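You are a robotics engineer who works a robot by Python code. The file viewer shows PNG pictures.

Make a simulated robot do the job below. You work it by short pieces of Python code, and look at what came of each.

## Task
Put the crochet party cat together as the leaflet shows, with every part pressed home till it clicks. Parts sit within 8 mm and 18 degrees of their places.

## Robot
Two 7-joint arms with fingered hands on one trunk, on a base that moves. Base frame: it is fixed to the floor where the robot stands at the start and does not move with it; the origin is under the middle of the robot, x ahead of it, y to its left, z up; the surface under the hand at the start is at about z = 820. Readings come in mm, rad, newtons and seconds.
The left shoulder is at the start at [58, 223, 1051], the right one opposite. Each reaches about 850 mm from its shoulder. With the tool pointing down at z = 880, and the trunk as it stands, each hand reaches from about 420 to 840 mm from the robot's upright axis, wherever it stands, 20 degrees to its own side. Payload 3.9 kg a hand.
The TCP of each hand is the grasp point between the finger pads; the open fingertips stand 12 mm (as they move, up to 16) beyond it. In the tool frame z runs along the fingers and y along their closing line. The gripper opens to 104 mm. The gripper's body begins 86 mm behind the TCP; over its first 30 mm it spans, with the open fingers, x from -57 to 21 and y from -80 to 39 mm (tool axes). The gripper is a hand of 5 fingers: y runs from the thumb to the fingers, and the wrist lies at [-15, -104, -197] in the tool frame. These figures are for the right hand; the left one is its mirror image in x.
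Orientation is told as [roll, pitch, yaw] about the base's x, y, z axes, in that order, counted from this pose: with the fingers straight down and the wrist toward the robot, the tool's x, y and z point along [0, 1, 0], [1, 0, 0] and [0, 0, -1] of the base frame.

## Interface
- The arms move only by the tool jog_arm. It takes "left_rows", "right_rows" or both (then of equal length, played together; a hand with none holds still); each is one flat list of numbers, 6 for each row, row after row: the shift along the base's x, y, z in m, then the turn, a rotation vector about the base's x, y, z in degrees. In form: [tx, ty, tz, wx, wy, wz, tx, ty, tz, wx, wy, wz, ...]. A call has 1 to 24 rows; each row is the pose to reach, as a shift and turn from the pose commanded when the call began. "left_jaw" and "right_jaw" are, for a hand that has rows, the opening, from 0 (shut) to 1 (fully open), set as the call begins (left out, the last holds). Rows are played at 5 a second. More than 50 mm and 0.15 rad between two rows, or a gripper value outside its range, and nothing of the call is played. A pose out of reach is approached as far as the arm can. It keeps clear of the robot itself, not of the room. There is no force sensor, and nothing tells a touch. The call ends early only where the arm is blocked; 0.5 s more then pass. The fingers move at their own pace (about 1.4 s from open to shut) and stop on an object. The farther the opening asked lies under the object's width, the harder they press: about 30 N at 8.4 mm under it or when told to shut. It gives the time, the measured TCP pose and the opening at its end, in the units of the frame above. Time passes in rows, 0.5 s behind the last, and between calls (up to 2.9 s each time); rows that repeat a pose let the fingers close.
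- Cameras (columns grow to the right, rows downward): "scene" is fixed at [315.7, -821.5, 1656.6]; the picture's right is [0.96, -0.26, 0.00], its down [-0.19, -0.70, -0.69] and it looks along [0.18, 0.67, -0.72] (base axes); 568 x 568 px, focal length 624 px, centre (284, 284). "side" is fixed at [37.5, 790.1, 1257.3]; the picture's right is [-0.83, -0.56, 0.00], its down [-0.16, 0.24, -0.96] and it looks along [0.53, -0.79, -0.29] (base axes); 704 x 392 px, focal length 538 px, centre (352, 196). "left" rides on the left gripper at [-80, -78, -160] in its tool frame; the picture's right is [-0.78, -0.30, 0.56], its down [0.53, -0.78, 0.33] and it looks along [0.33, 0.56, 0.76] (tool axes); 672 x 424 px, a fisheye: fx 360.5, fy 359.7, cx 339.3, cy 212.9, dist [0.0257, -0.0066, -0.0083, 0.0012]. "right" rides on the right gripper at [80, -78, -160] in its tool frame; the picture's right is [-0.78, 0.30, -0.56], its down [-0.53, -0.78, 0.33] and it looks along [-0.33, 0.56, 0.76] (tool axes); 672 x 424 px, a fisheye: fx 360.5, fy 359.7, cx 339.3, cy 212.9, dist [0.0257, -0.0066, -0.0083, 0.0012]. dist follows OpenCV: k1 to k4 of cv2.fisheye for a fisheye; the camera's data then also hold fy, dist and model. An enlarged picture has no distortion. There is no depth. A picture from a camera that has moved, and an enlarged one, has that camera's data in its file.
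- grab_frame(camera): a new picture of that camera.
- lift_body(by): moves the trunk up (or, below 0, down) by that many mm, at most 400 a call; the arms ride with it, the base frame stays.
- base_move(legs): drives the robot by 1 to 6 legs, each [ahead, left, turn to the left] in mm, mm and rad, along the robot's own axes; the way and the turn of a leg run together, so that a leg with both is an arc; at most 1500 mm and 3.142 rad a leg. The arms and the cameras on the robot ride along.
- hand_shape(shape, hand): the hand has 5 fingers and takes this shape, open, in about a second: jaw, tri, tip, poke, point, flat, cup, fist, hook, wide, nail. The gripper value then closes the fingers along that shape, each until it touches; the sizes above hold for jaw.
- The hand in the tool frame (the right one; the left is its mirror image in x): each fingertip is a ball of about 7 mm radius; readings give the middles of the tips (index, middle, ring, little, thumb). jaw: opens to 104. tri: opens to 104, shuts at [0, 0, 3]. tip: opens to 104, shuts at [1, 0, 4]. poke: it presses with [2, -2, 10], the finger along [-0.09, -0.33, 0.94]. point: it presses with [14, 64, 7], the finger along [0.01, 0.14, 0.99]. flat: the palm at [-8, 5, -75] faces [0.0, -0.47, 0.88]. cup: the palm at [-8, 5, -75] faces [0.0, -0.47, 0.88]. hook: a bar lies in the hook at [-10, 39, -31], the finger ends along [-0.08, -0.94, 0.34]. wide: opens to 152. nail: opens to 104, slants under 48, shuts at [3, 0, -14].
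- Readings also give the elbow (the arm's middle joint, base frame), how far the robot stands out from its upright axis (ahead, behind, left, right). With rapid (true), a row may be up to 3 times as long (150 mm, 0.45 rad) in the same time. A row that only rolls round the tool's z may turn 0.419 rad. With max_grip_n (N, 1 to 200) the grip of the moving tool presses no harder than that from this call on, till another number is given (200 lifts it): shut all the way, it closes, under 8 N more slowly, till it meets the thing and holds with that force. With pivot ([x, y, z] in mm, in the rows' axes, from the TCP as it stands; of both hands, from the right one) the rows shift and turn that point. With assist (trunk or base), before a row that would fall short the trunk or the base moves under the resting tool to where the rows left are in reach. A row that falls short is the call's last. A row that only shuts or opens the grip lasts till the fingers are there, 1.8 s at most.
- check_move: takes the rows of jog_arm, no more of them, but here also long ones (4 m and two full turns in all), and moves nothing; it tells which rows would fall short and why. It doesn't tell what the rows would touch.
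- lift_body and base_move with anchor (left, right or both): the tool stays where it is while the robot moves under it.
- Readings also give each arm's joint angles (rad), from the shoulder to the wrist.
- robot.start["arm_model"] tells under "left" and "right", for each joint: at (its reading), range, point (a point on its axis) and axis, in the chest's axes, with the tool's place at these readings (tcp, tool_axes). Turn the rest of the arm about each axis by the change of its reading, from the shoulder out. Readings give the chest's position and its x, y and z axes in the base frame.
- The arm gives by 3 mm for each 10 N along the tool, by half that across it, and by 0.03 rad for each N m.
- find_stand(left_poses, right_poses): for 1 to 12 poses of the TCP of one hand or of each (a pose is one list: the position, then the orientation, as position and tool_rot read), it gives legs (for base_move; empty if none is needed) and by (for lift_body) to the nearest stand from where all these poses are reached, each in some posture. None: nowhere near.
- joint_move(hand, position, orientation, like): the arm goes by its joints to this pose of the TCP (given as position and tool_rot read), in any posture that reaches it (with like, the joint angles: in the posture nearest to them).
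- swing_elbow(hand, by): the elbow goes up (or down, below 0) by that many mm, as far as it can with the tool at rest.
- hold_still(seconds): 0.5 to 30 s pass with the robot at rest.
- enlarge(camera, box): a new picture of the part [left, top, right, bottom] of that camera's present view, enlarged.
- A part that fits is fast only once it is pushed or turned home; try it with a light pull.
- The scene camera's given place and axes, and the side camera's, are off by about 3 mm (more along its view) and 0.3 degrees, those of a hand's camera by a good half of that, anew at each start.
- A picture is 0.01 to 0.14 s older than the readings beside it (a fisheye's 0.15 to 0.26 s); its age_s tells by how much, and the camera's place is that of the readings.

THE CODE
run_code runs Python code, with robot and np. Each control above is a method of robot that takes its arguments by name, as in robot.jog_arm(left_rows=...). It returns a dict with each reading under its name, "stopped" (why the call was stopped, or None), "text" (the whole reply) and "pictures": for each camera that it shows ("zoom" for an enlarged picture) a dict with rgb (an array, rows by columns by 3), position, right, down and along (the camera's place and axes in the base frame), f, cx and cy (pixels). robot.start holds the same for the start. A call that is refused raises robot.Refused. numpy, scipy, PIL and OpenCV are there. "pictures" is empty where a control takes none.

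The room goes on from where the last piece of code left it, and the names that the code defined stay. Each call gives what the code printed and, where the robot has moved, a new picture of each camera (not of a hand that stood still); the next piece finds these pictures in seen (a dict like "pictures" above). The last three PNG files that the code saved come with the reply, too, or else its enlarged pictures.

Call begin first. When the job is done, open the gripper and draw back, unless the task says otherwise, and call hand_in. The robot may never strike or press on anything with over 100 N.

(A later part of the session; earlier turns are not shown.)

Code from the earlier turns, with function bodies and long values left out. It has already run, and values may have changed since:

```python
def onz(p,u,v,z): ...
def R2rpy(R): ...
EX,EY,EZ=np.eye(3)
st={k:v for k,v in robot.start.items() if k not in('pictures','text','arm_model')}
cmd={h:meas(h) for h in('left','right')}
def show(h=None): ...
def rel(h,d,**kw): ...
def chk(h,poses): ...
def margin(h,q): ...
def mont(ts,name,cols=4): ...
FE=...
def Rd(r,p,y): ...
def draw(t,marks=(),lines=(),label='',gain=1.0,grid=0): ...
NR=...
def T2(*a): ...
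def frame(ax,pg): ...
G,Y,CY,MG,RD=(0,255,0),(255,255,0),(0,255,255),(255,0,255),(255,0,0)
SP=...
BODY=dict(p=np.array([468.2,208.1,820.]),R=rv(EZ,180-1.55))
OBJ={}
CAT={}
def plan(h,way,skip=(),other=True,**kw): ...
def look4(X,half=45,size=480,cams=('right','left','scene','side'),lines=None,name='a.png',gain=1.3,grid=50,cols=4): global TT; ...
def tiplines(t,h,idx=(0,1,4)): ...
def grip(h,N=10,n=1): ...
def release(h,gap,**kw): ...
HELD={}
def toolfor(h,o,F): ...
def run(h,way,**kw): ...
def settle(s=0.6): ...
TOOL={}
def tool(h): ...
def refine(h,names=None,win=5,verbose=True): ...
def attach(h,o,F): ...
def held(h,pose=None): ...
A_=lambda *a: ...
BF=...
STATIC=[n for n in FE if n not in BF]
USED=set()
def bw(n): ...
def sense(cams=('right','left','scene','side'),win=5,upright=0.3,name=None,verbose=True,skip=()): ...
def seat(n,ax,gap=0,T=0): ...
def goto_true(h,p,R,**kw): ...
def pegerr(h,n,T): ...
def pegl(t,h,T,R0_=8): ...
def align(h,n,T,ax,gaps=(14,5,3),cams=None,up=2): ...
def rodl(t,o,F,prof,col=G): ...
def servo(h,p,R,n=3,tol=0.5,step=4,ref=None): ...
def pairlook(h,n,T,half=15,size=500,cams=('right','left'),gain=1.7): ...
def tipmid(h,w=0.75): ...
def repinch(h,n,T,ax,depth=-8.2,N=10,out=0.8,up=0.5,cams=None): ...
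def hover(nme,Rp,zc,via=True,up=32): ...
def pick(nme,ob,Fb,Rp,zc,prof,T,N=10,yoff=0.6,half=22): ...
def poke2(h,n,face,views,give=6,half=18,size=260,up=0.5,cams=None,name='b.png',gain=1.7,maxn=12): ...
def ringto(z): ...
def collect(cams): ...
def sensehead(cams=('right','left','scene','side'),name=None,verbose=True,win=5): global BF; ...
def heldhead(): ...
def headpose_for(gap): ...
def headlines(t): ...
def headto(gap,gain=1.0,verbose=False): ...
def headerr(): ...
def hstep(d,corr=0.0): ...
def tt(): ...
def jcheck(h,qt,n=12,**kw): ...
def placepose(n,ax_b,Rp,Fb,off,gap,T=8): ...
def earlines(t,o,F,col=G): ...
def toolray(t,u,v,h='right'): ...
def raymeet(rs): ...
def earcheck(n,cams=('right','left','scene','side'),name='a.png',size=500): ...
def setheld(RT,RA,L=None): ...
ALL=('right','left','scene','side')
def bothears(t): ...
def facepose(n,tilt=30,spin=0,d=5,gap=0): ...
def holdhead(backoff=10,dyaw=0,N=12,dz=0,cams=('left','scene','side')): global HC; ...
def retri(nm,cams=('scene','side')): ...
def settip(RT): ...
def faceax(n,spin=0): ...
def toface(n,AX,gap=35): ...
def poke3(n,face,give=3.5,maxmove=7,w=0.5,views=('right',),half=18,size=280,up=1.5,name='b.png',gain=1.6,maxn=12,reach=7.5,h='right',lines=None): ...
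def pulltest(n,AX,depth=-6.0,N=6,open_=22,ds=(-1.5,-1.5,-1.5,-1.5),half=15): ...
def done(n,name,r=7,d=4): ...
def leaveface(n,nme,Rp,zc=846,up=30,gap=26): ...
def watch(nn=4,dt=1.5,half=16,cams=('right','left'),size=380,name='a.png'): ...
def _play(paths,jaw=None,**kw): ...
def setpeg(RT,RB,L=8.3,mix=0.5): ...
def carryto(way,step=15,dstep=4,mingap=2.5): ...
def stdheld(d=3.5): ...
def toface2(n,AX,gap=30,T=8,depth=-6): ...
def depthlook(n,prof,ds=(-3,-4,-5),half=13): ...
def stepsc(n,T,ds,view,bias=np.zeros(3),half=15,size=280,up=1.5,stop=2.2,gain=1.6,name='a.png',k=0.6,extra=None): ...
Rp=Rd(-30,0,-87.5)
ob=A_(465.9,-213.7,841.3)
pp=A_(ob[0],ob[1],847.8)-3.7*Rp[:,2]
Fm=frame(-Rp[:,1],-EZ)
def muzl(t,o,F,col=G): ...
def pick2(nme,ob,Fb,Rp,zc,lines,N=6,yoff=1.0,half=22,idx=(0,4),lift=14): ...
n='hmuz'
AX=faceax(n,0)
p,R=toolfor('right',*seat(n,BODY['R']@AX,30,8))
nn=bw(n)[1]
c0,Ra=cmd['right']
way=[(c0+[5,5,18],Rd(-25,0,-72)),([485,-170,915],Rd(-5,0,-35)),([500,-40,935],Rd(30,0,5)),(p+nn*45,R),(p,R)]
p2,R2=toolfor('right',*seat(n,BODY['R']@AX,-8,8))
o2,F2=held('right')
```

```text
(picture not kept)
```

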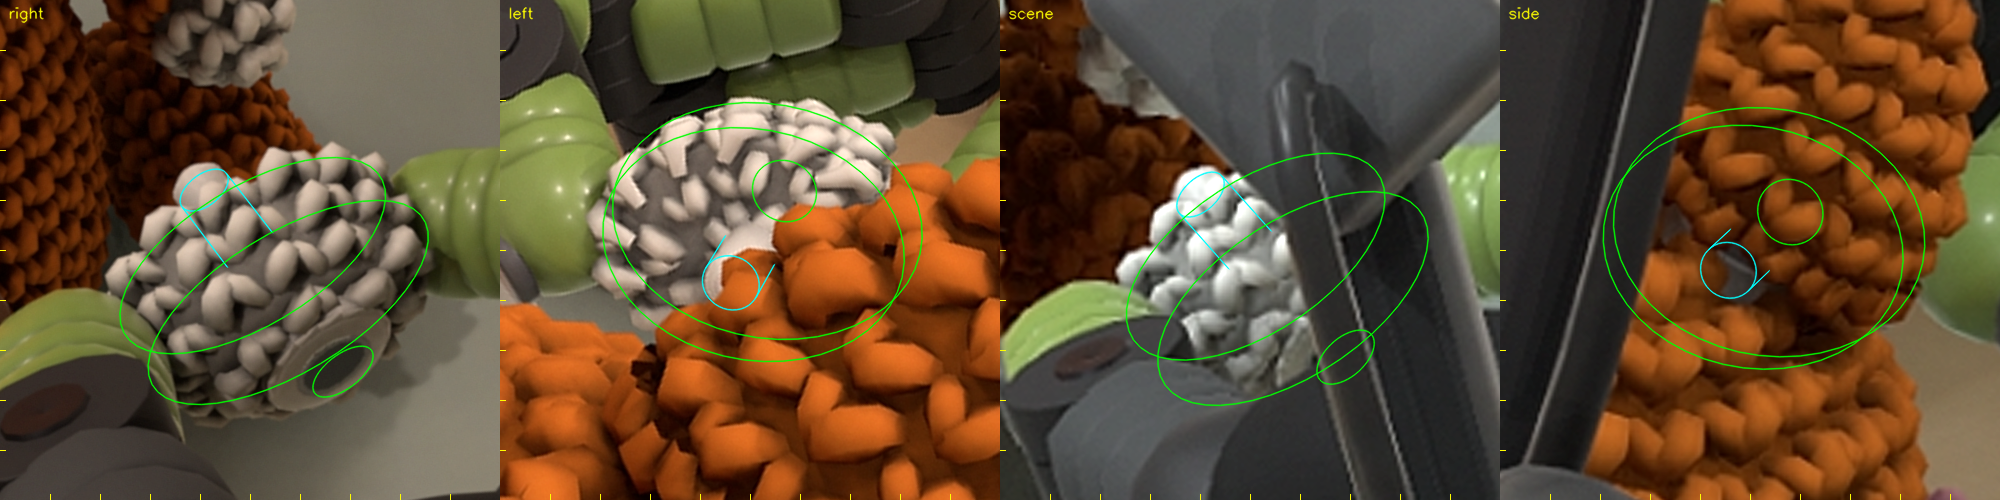

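```python
rel('right',[0,0,34],step=8);settle();sense(upright=1.0,verbose=False)
o2,F2=held('right');look4(o2,half=20,size=620,gain=1.2,cams=('right','left','side'),lines=lambda t:pegl(t,'right',8,8)+muzl(t,o2,F2)[:1])
```

```text
at 1955 s; pictures: scene, right, side, z.png, a.png
```

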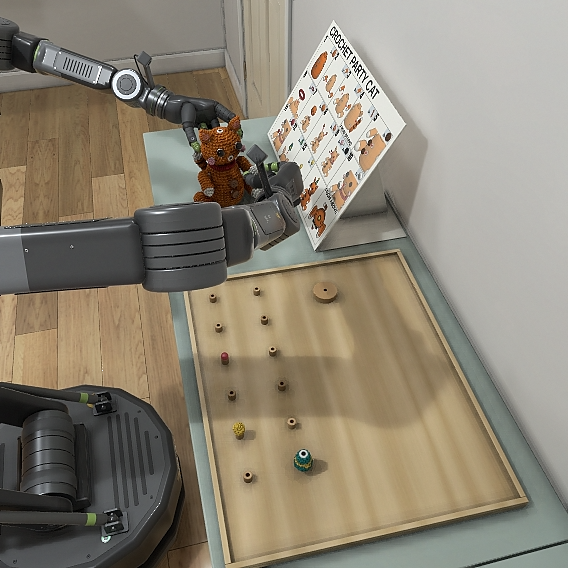

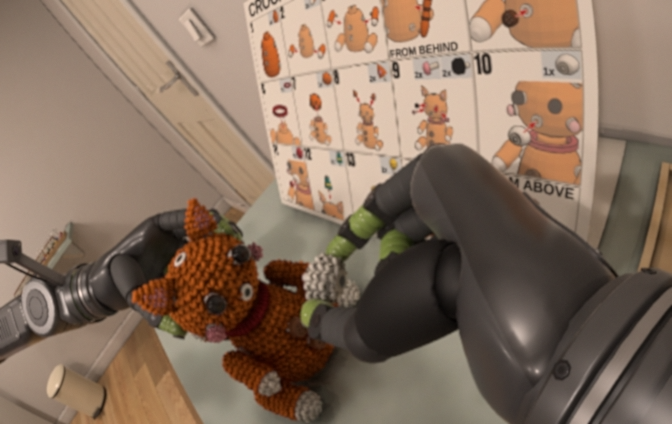

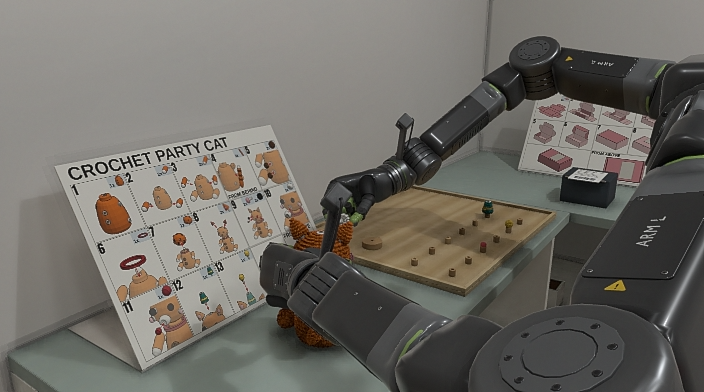

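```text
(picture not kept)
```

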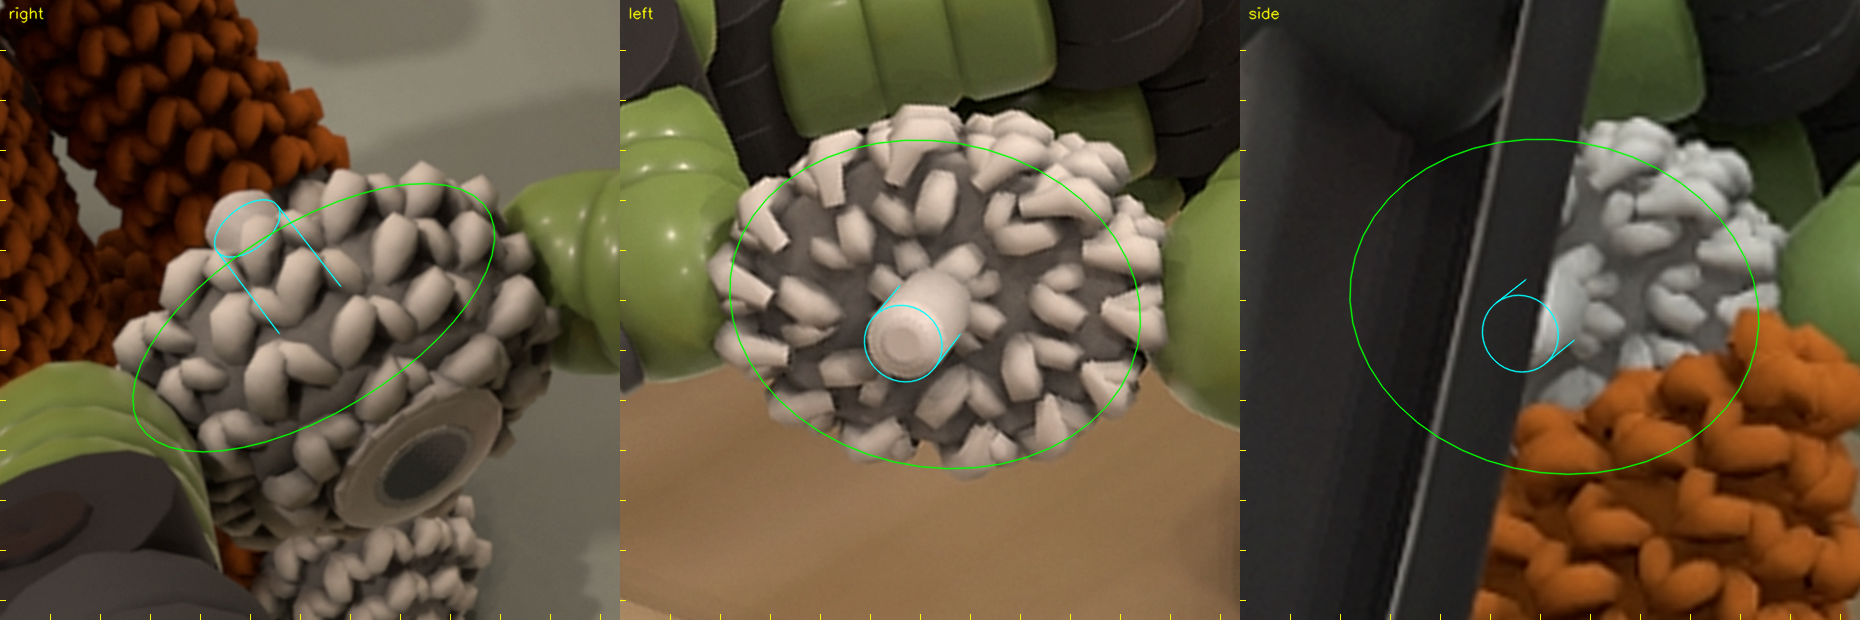

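```python
tipT,e=raymeet([toolray(TT['right'],238,217),toolray(TT['left'],281,345)]);ho,hF=HELD['right'];print(tipT,ho+8.3*hF[:,1],e)
HELD['right']=(tipT-8.3*hF[:,1],hF)
p,R=toolfor('right',*seat(n,BODY['R']@AX,30,8.3));goto_true('right',p,R,step=10);settle();sense(upright=1.0,verbose=False)
align('right',n,8.3,AX,gaps=(18,11,6),cams=ALL,up=1.0);sense(upright=1.0,name='c.png')
pairlook('right',n,8.3,half=15,size=600,cams=('right','scene'),gain=1.4);print(st['right_fingertips'])
```

```text
[ 8.13 -2.36 16.2 ] [ 7.58 -2.25 15.66] [0.02 0.02]
gap 18.17 lateral [0.26 0.09 0.05] angle 0.5 ax in body [ 0.01 -1.    0.  ]
gap 10.66 lateral [-0.6  -0.31  0.54] angle 0.8 ax in body [-0.01 -1.   -0.  ]
gap 5.39 lateral [ 0.12 -0.03  0.49] angle 0.1 ax in body [ 0. -1.  0.]
seen right:headtop right:hmuz left:headtop scene:headtop +1 static
body [474.36 221.21 820.17] rpy [  0.     0.22 -69.43] moved [-0.02  0.14 -0.04  0.03  0.01  0.12] {'right': [0.78, -0.56, -0.58], 'left': [-0.64, 2.95, -2.06]}
[[-0.4, 16.8, 4.1], [-8.0, -2.6, -58.5], [-25.0, -3.7, -65.9], [-37.6, -4.7, -70.1], [-0.1, -22.6, 2.6]]
at 1961 s; pictures: scene, right, side, z.png, c.png, a.png
```

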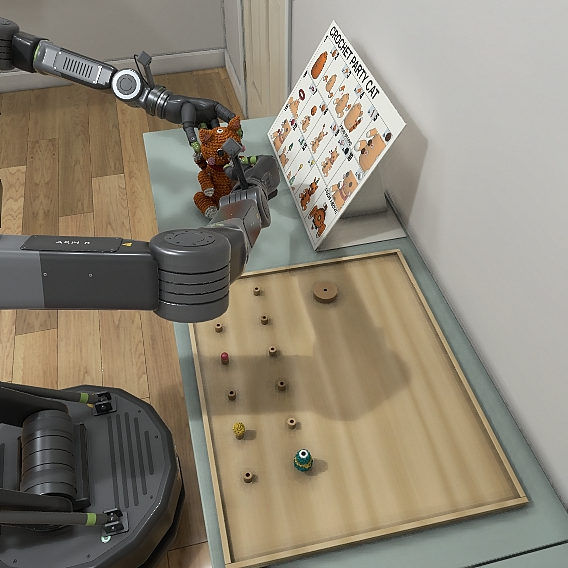

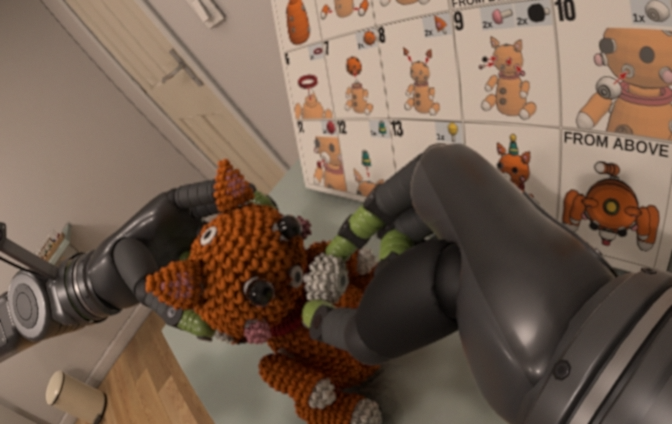

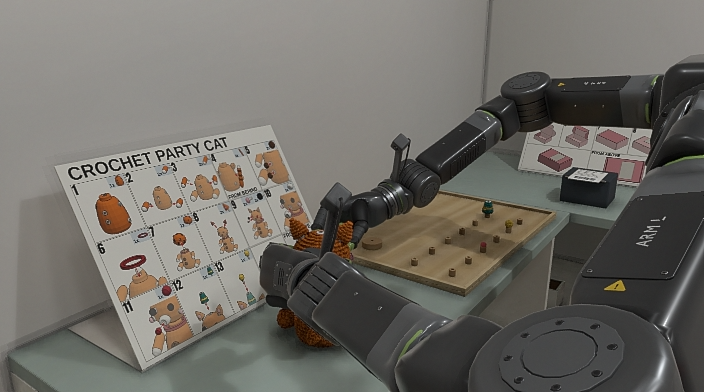

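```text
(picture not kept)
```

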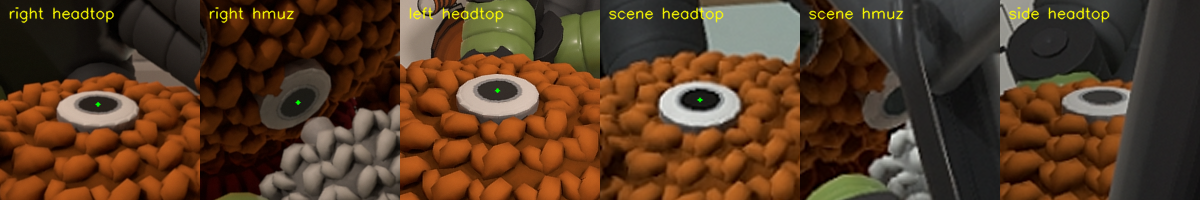

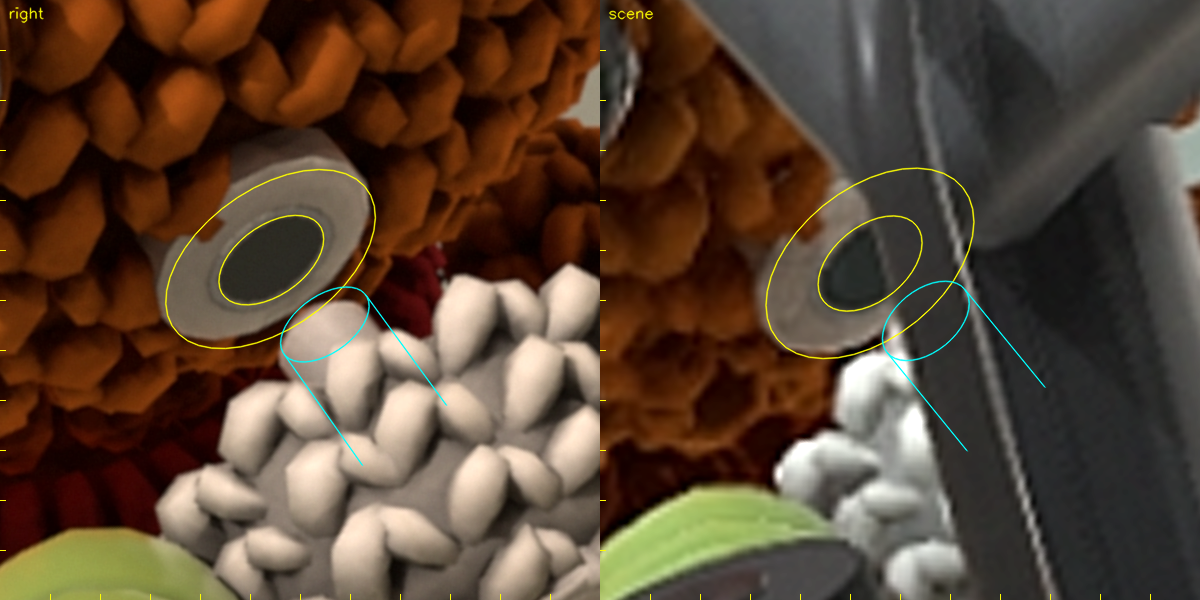

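```python
rel('right',-bw(n)[1]*2.5+A_(0.15,0.05,-0.2),step=2);settle();sense(upright=1.0);pegerr('right',n,8.3)
stepsc(n,8.3,[1.5,1.5,1.5,1.5,2,2,1.5],('right',),bias=A_(-0.25,-0.1,-0.2),up=1.0,half=18);print(st['right_fingertips'])
```

```text
seen right:headtop left:headtop scene:headtop +1 static
body [474.23 220.22 820.39] rpy [  0.     0.01 -69.43] moved [-0.12 -0.99  0.22 -0.2  -0.08 -0.  ] {'right': [0.58, 0.23, -0.21], 'left': [-0.78, 2.48, -1.75]}
gap 1.79 lateral [0.7  0.22 0.26] angle 0.3 ax in body [-0. -1.  0.]
cmd 0.3 gap 0.39 socket moved -0.05 hand lag 0.11 lat [-0.14  0.11 -1.09] grip 20.8
cmd -1.2 gap 0.44 socket moved -0.05 hand lag 1.66 lat [-0.93 -0.47  0.78] grip 20.7
cmd -2.7 gap -1.58 socket moved -0.02 hand lag 1.12 lat [-0.08 -0.06  0.23] grip 20.7
cmd -4.2 gap -3.72 socket moved -0.22 hand lag 0.67 lat [ 0.34  0.25 -0.78] grip 20.7
cmd -6.2 gap -5.20 socket moved -0.16 hand lag 1.14 lat [ 0.17  0.17 -0.7 ] grip 20.6
cmd -8.2 gap -7.55 socket moved -0.24 hand lag 0.87 lat [ 0.09  0.11 -0.52] grip 22.6
cmd -9.7 gap -8.54 socket moved 0.01 hand lag 1.12 lat [ 0.16 -0.05  0.74] grip 21.7
[[-0.4, 16.8, 4.1], [-8.0, -2.6, -58.5], [-25.0, -3.7, -65.9], [-37.6, -4.7, -70.1], [-1.0, -21.7, 2.8]]
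at 1971 s; pictures: scene, right, side, z.png, a.png
```

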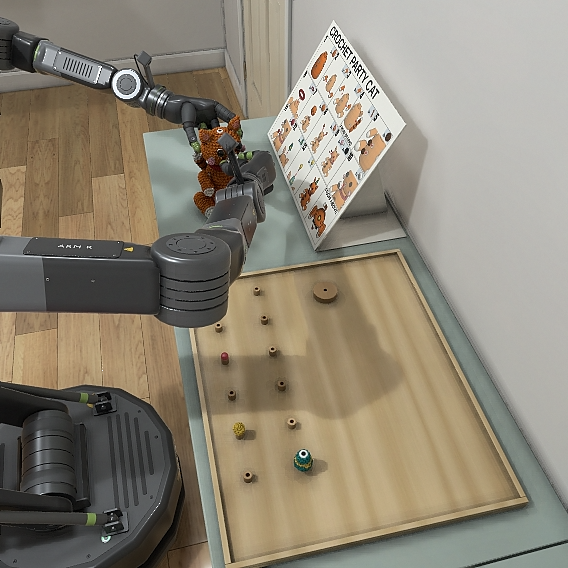

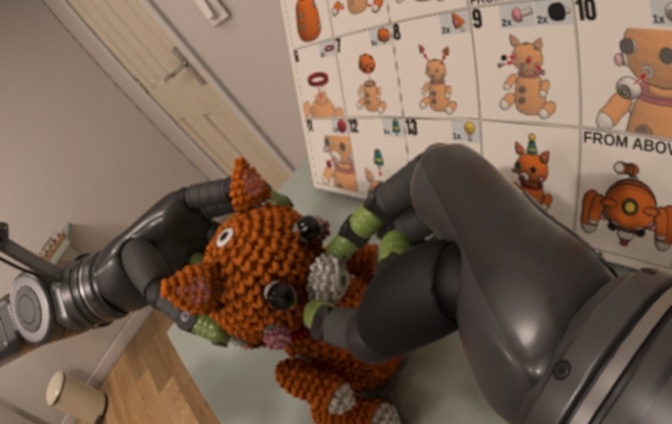

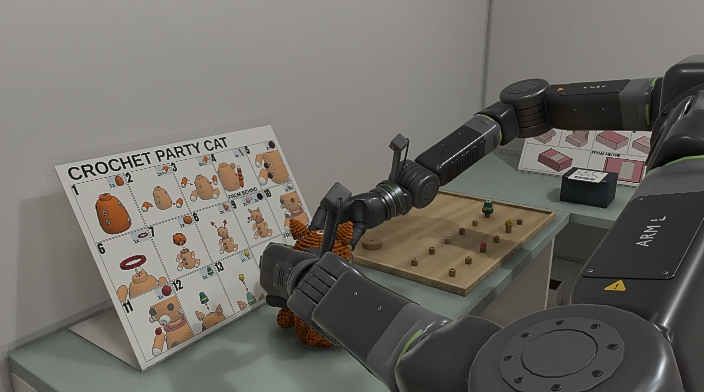

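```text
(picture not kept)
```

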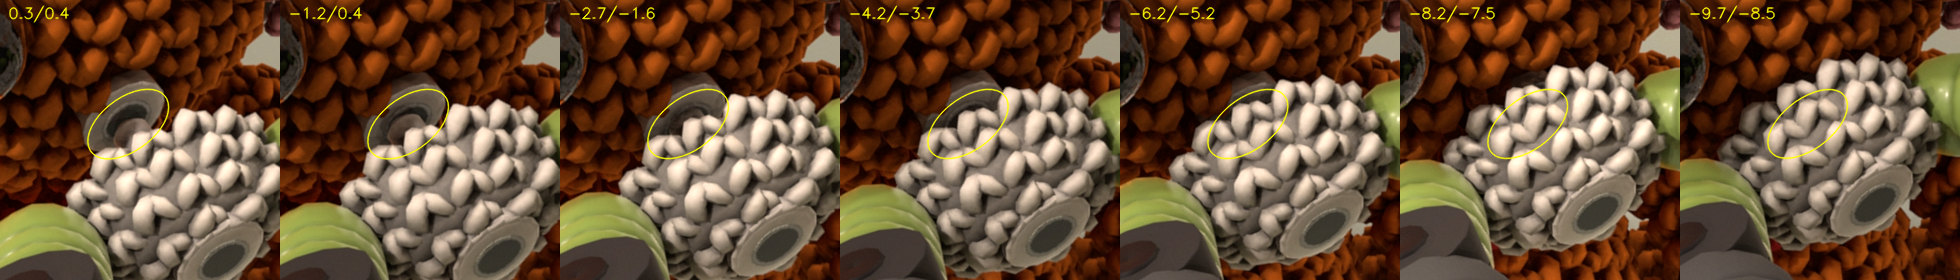

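```python
stepsc(n,8.3,[1.5,1.5,1.5,1.2,-5,-1.5,-1.5,-1.5],('right',),up=1.0,half=20,size=250);print(st['right_fingertips'])
```

```text
cmd -10.1 gap -9.84 socket moved 0.16 hand lag 0.07 lat [0.69 0.13 0.88] grip 23.1
cmd -11.6 gap -9.21 socket moved 0.95 hand lag 1.41 lat [0.58 0.11 0.75] grip 23.3
cmd -13.1 gap -9.70 socket moved 1.71 hand lag 1.66 lat [0.69 0.12 0.92] grip 23.4
cmd -14.3 gap -10.27 socket moved 2.28 hand lag 1.72 lat [0.61 0.15 0.55] grip 24.1
cmd -9.3 gap -9.53 socket moved 0.46 hand lag -0.72 lat [0.23 0.04 0.31] grip 23.7
cmd -7.8 gap -9.24 socket moved -0.24 hand lag -1.23 lat [0.22 0.07 0.08] grip 23.6
cmd -6.3 gap -8.64 socket moved -0.92 hand lag -1.45 lat [0.14 0.03 0.17] grip 22.8
cmd -4.8 gap -9.82 socket moved -1.48 hand lag -3.58 lat [ 0.72  0.38 -0.73] grip 22.5
[[-0.4, 16.8, 4.1], [-8.0, -2.6, -58.5], [-25.0, -3.7, -65.9], [-37.6, -4.7, -70.1], [-0.2, -22.0, 2.9]]
at 1980 s; pictures: scene, side, z.png, a.png
```

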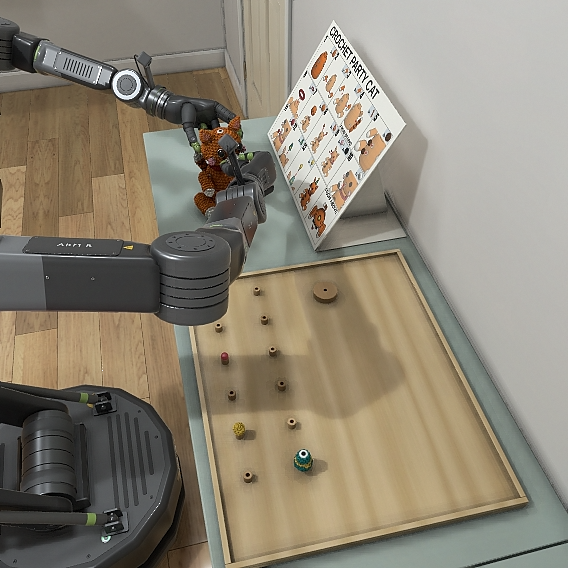

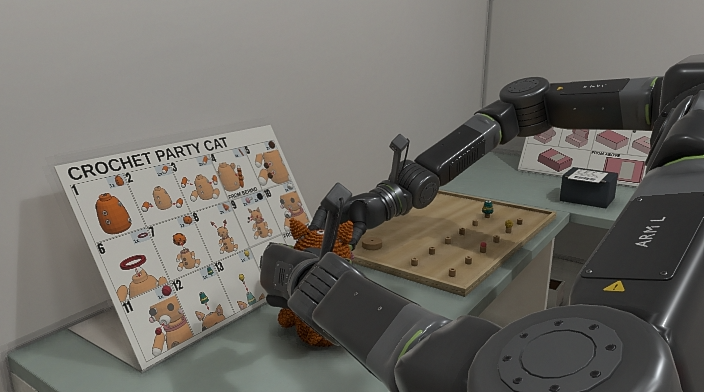

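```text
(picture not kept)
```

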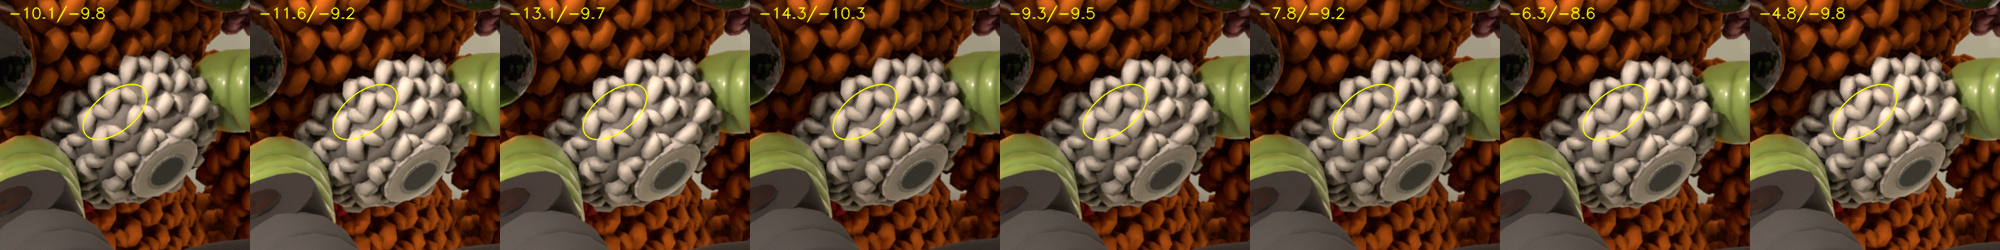

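```python
nn=bw(n)[1];rel('right',-nn*4,step=2);release('right',34);settle();rel('right',nn*45,step=8);settle();sense(upright=1.0,skip=(n,))
USED.add(n);s_,nn_=BF[n];CAT['muz']=[(s_+nn_*6+A_(0,-3,0),s_+nn_*6+A_(0,3,0),11)]
BF['nose']=(s_+nn_*14.7,nn_);FE['nose'],NR['nose']=bw('nose')
o2,F2=seat(n,BODY['R']@AX,-8.9,8.3)
look4(bw('nose')[0]-nn*6,half=30,size=600,gain=1.3,cams=('right','scene'),lines=lambda t:muzl(t,o2,F2),name='b.png')
print(retri('nose',('right','scene')))
rel('right',[-40,-20,20]);settle();sense(upright=1.0,skip=('nose',));X1=retri('nose',('right','scene'));print(BODY['R'].T@(X1-BODY['p']),BF['nose'][0])
o2,F2=seat(n,BODY['R']@AX,-8.9,8.3);look4(bw('nose')[0]-nn*6,half=40,size=700,gain=1.3,cams=('right','scene'),lines=lambda t:muzl(t,o2,F2))
```

```text
seen right:headtop left:headtop scene:headtop side:headtop +1 static
body [474.51 219.97 820.37] rpy [ -0.    -0.01 -69.43] moved [-0.28  1.15 -0.18 -0.01 -0.   -0.  ] {'right': [0.55, -1.63, -0.32], 'left': [-0.3, 1.44, -2.15]}
nose right off px [0.8  0.16]
None
seen right:headtop left:headtop scene:headtop side:headtop +1 static
body [474.3  219.75 820.28] rpy [  0.     0.   -69.43] moved [-0.2  -0.22 -0.08  0.01  0.    0.  ] {'right': [0.56, -2.03, 0.52], 'left': [-0.37, 1.36, -2.03]}
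nose right off px [ 0.7  -0.21]
nose scene off px [0.91 0.3 ]
nose [492.86 176.64 938.28] [491.43 174.1  940.36] [0.2 0.2]
[ 46.88   2.23 117.99] [ 48.76   0.   120.08]
at 1986 s; pictures: scene, right, side, b.png, z.png, a.png
```

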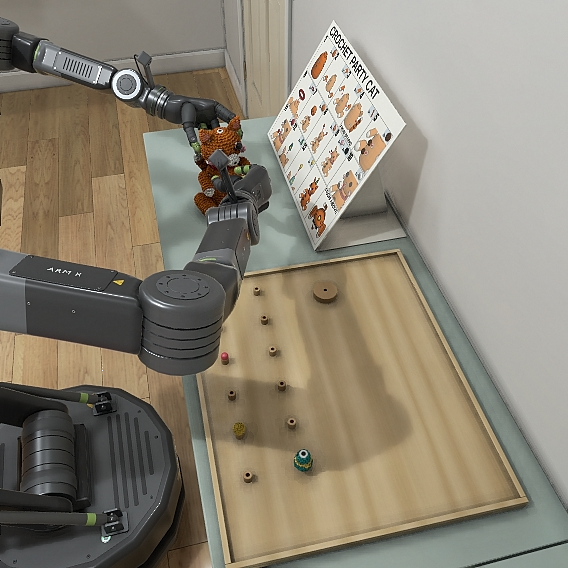

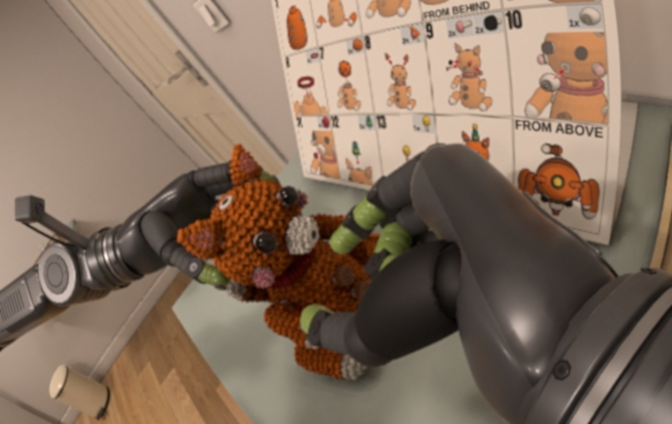

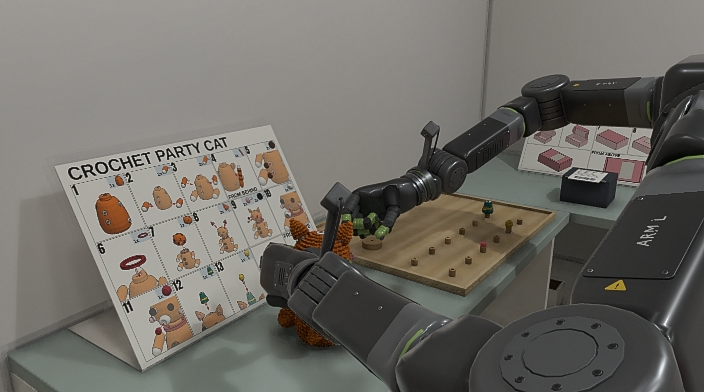

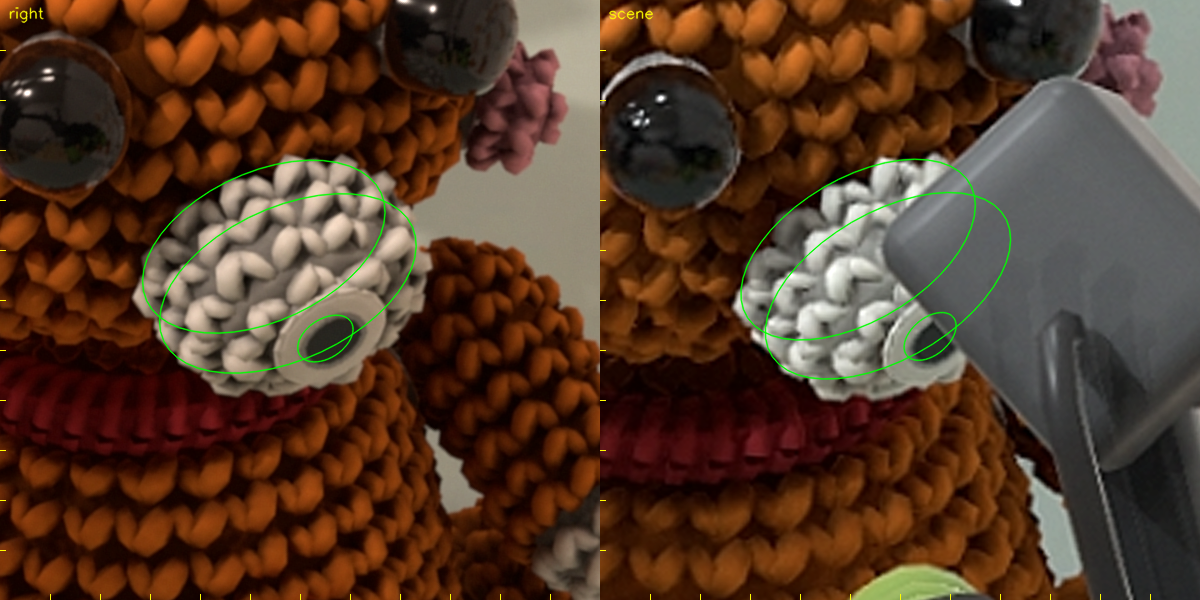

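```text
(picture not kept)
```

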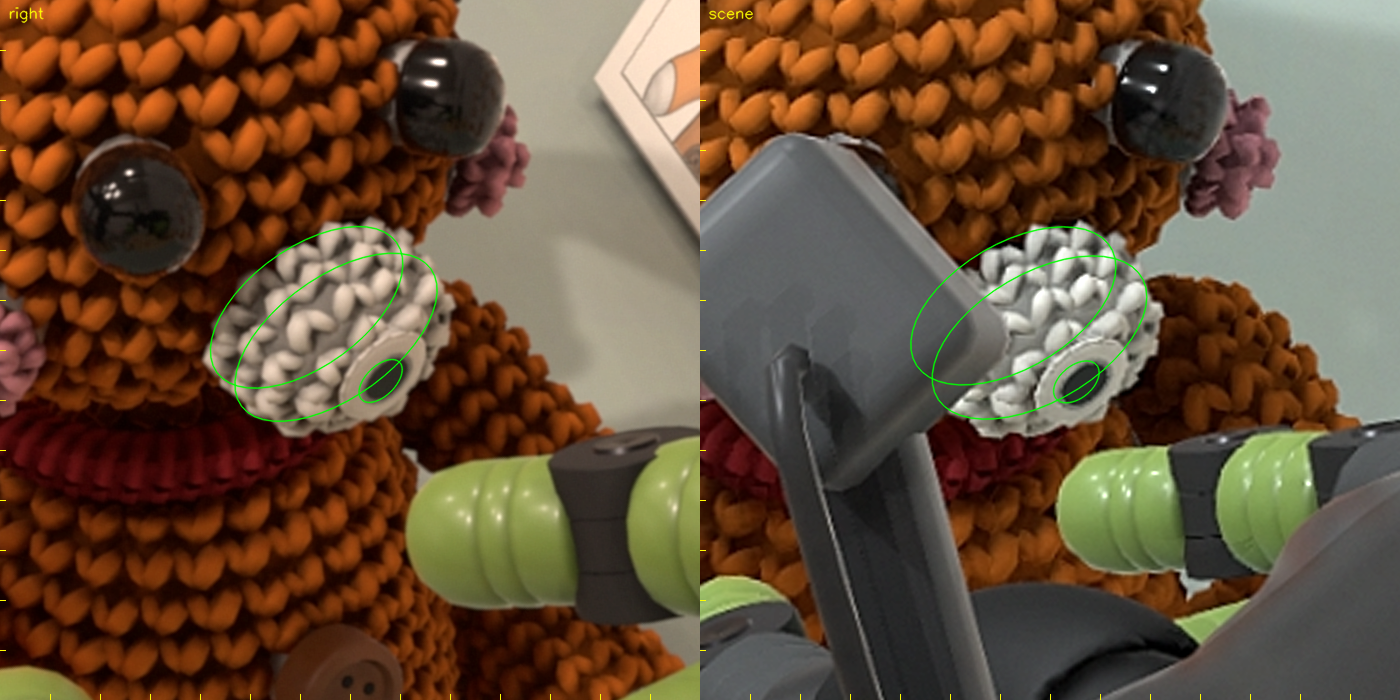

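View /workdir/runs/start0/leaf_full.png

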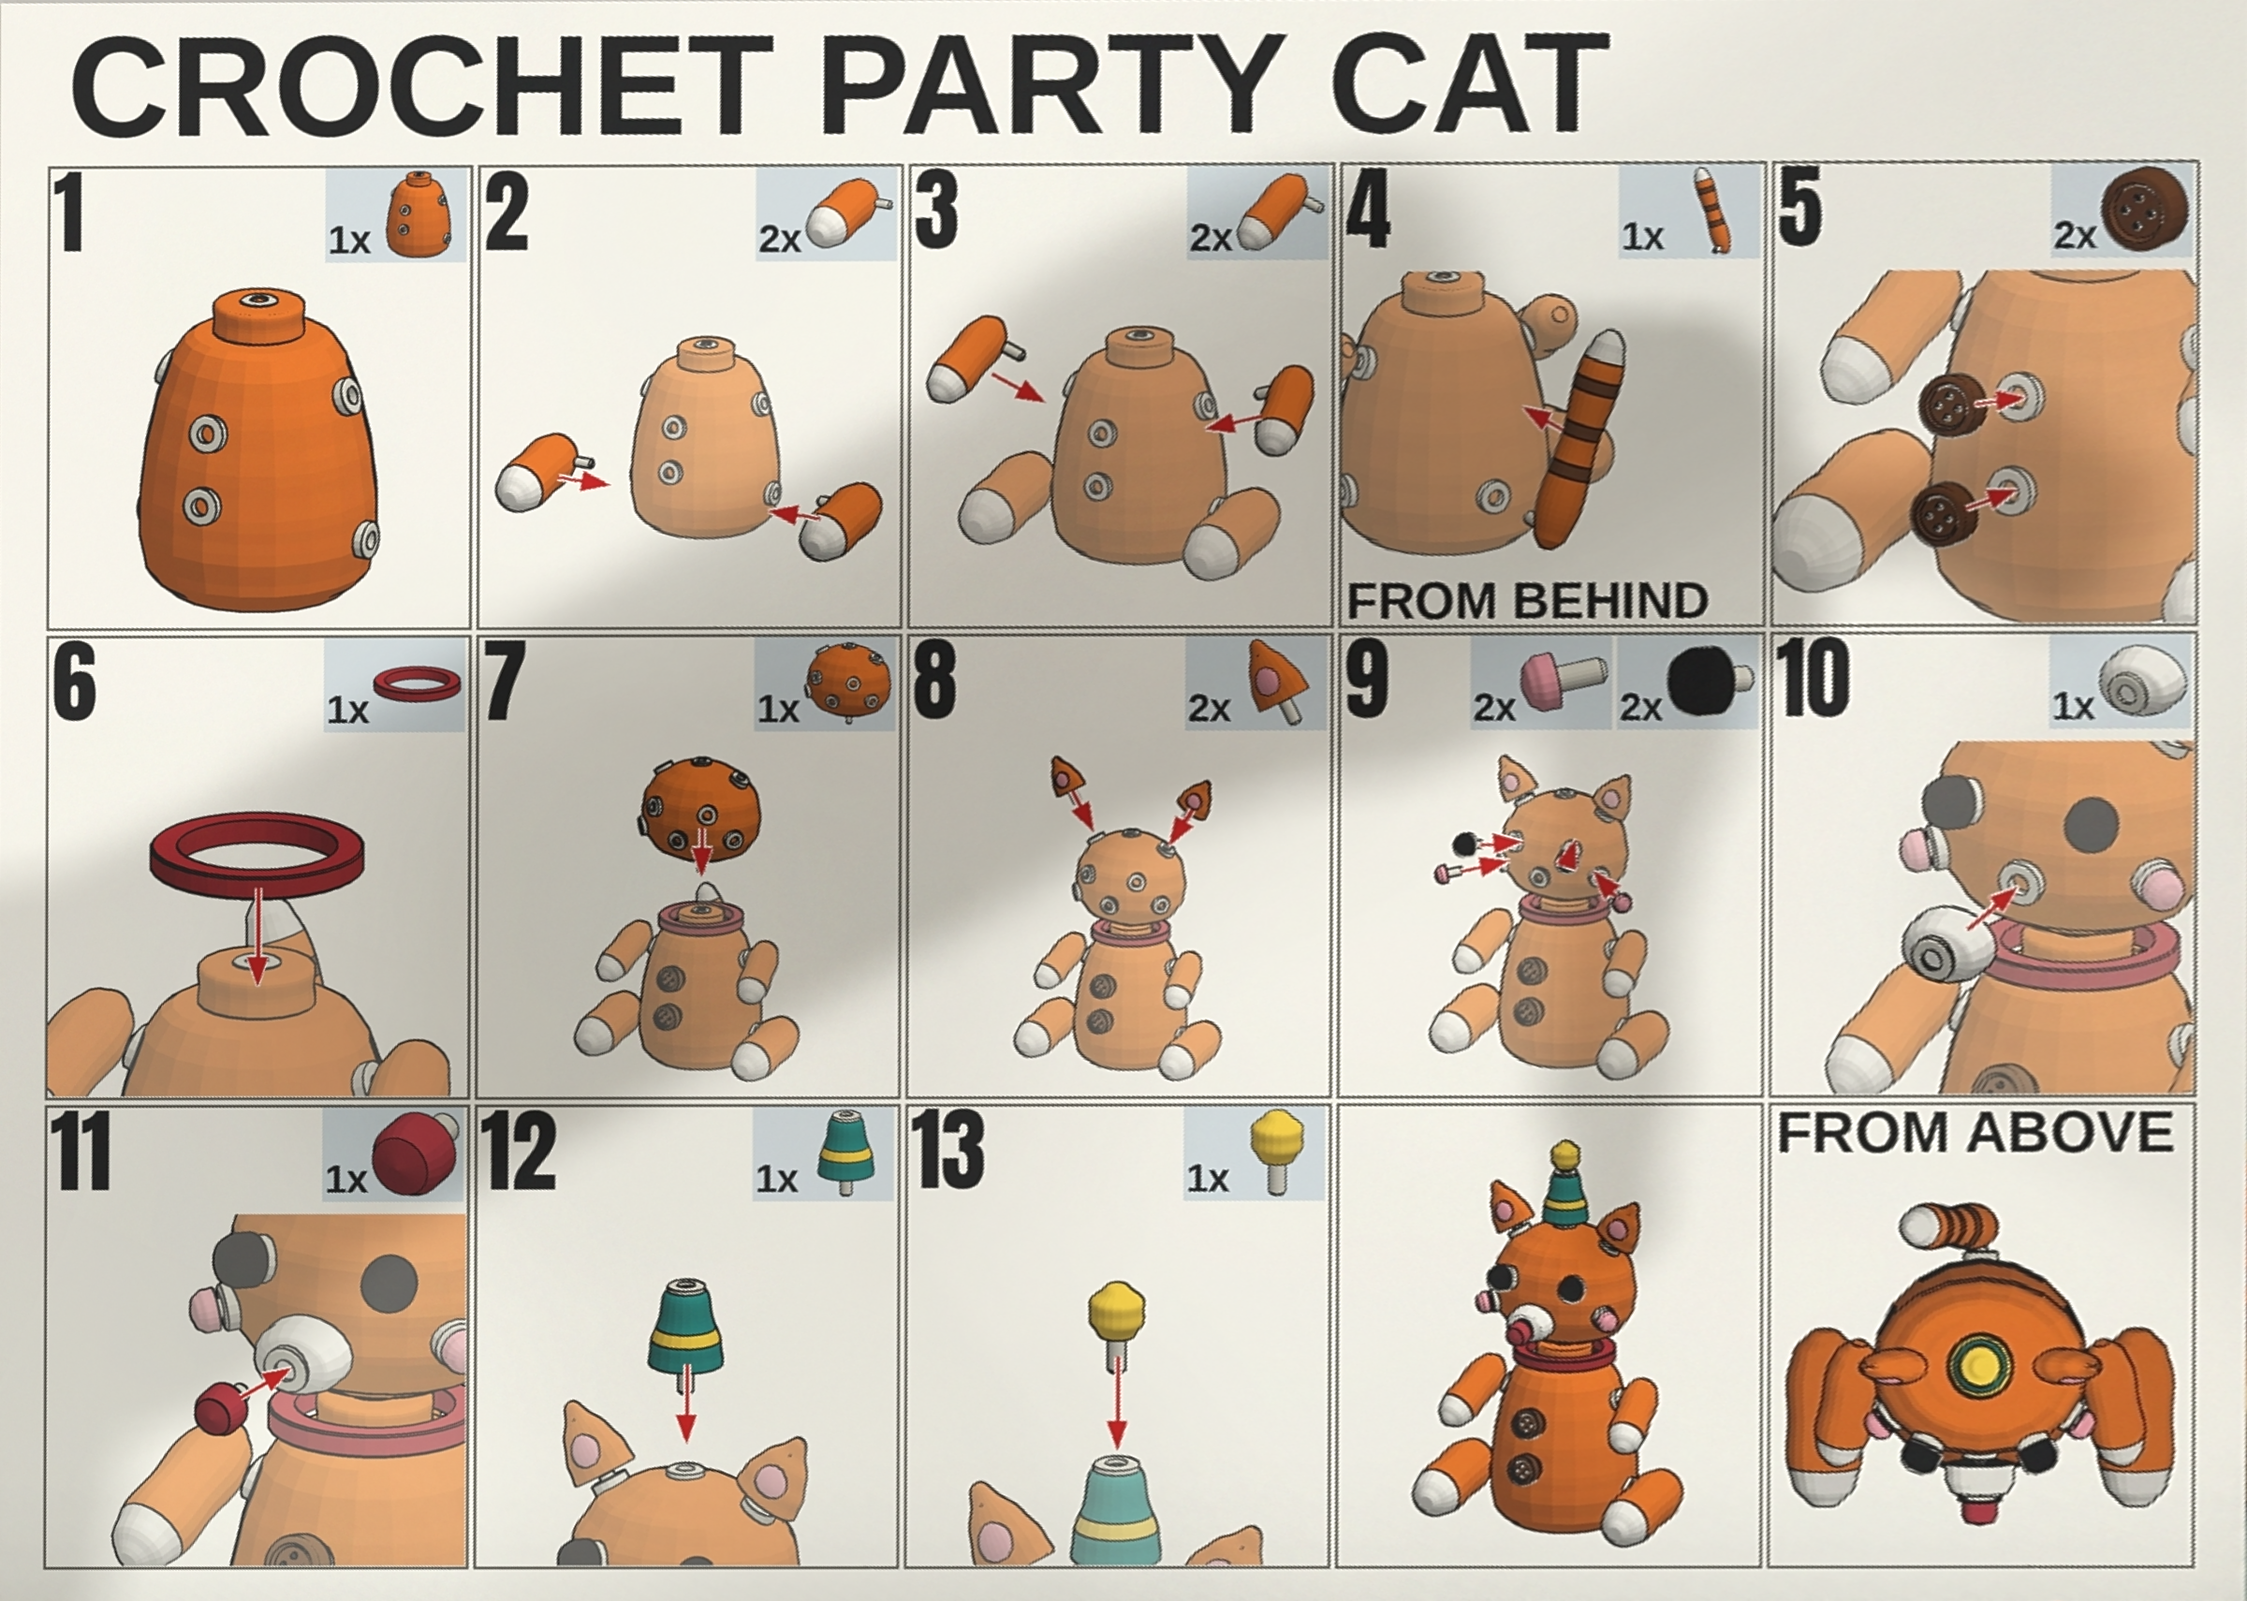

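```python
Rp=Rd(-30,0,-10)
leaveface('nose','nose',Rp)
NOSP=[(0,5.5),(-5,5.5),(-8,3.5)]
ob=A_(*SP['nose'][:2],841.5);Fb=frame(-Rp[:,1],-EZ)
look4(ob+[0,0,3],half=16,size=480,gain=1.5,cams=('right','scene','side'),lines=lambda t:rodl(t,ob,Fb,NOSP));
```

```text
right [491.83  54.76 956.96] ik True mg 0.31 [(65.1, 'cat_muz', 't0'), (72.7, 'cat_eyeR', 't0'), (79.7, 'cat_head', 't0'), (83.0, 'cat_eyeL', 't0')]
right [ 445.15 -100.    985.  ] ik True mg 0.07 [(98.8, 'rim', 'f3'), (113.1, 'tray', 'f3'), (118.3, 'table', 'f3'), (122.2, 'cat_muz', 't0')]
right [ 387.61 -206.81  939.2 ] ik True mg 0.00 [(77.2, 'nose', 't0'), (91.0, 'rim', 't4'), (101.8, 'tray', 't0'), (107.8, 'table', 't0')]
right [ 387.61 -206.81  879.2 ] ik True mg 0.00 [(20.9, 'nose', 't0'), (35.2, 'rim', 't4'), (41.8, 'tray', 't0'), (47.8, 'table', 't0')]
every row is in reach
at 1994 s; pictures: scene, right, side, a.png
```

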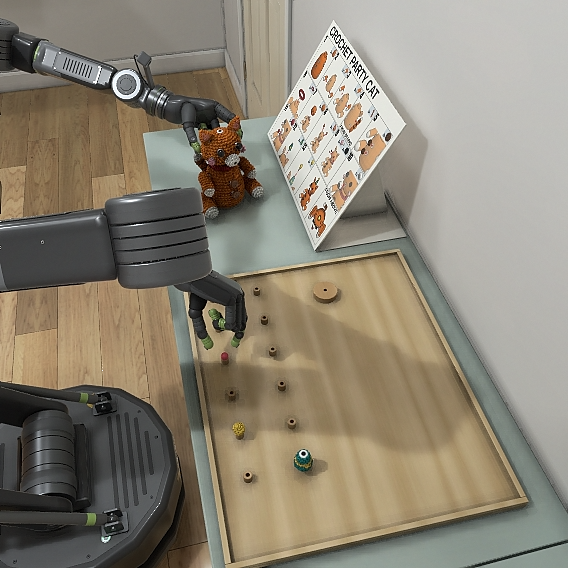

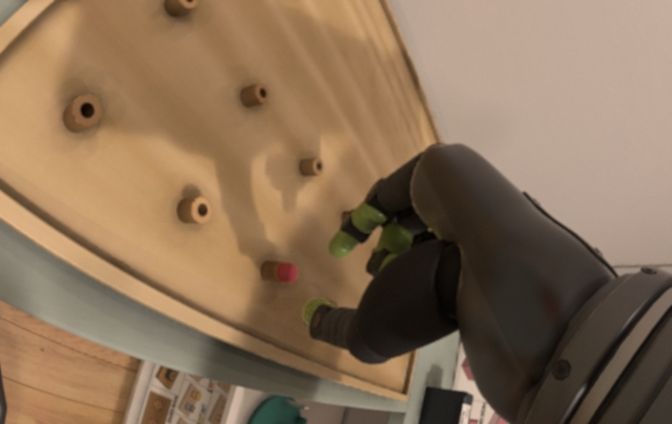

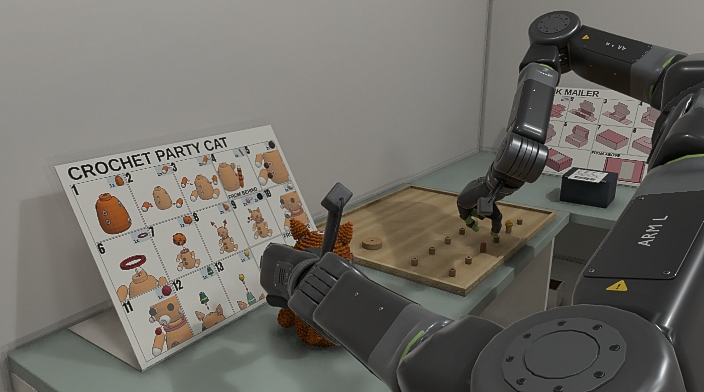

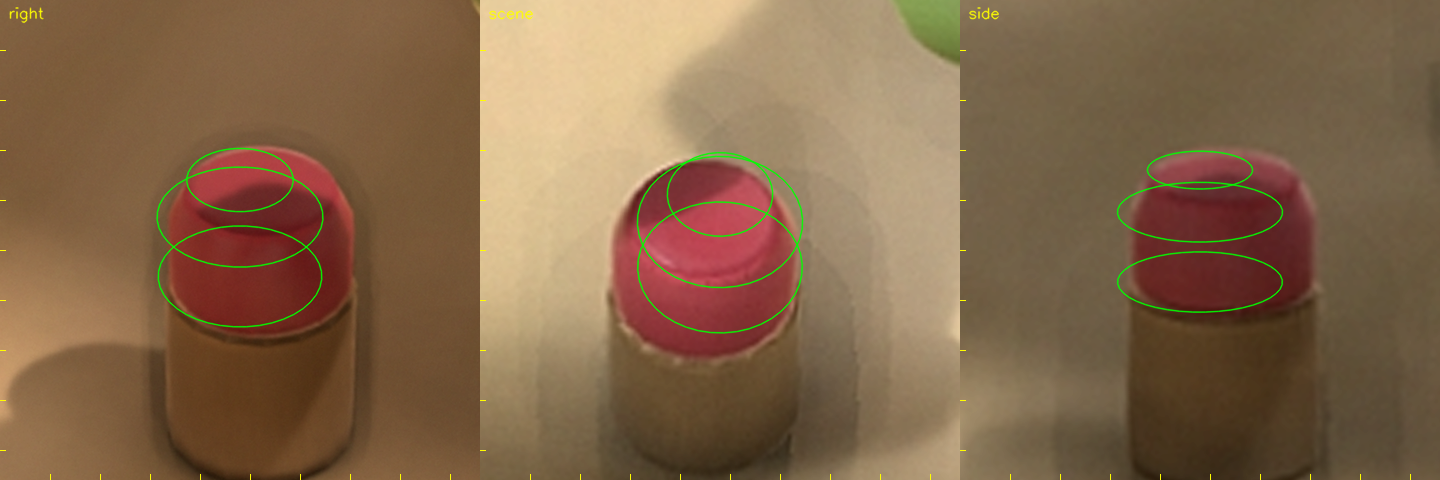

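```python
X=T2((TT['right'],262,191),(TT['scene'],705,218),(TT['side'],1223,176));print(X, X-ob)
print(onz(TT['right'],262,191,X[2]))
NOSP=[(0,6.1),(-4.5,6.1),(-7.5,4.8)]
ob=A_(X[0],X[1],X[2]-7.5)
mont([draw(t,lines=rodl(t,ob,Fb,NOSP),gain=1.5,label=c) for c,t in TT.items()],'a.png',3)
print(st['right_joint angles'],margin('right',np.array(st['right_joint angles'])),tool('right')[0]-cmd['right'][0],st['right_finger_gap'])
pp=A_(ob[0],ob[1],844.5)-3.7*Rp[:,2]+Rp[:,1]
print(chk('right',[(pp,Rp)]))
```

```text
[ 386.09 -209.65  848.52] [-1.2  -1.02  7.02]
[ 385.94 -209.15  848.52]
[1.944, 0.429, -2.295, 2.239, 0.991, -1.625, 1.874] 0.27063000000000015 [-2.05  1.76 -0.56] 27.9
every row is in reach
right fingertips at the last pose, as now bent (base frame): [[406.0, -212.0, 843.0], [386.0, -192.0, 893.0], [381.0, -201.0, 908.0], [379.0, -207.0, 919.0], [366.0, -206.0, 845.0]]
at 1994 s; pictures: scene, side, a.png
```

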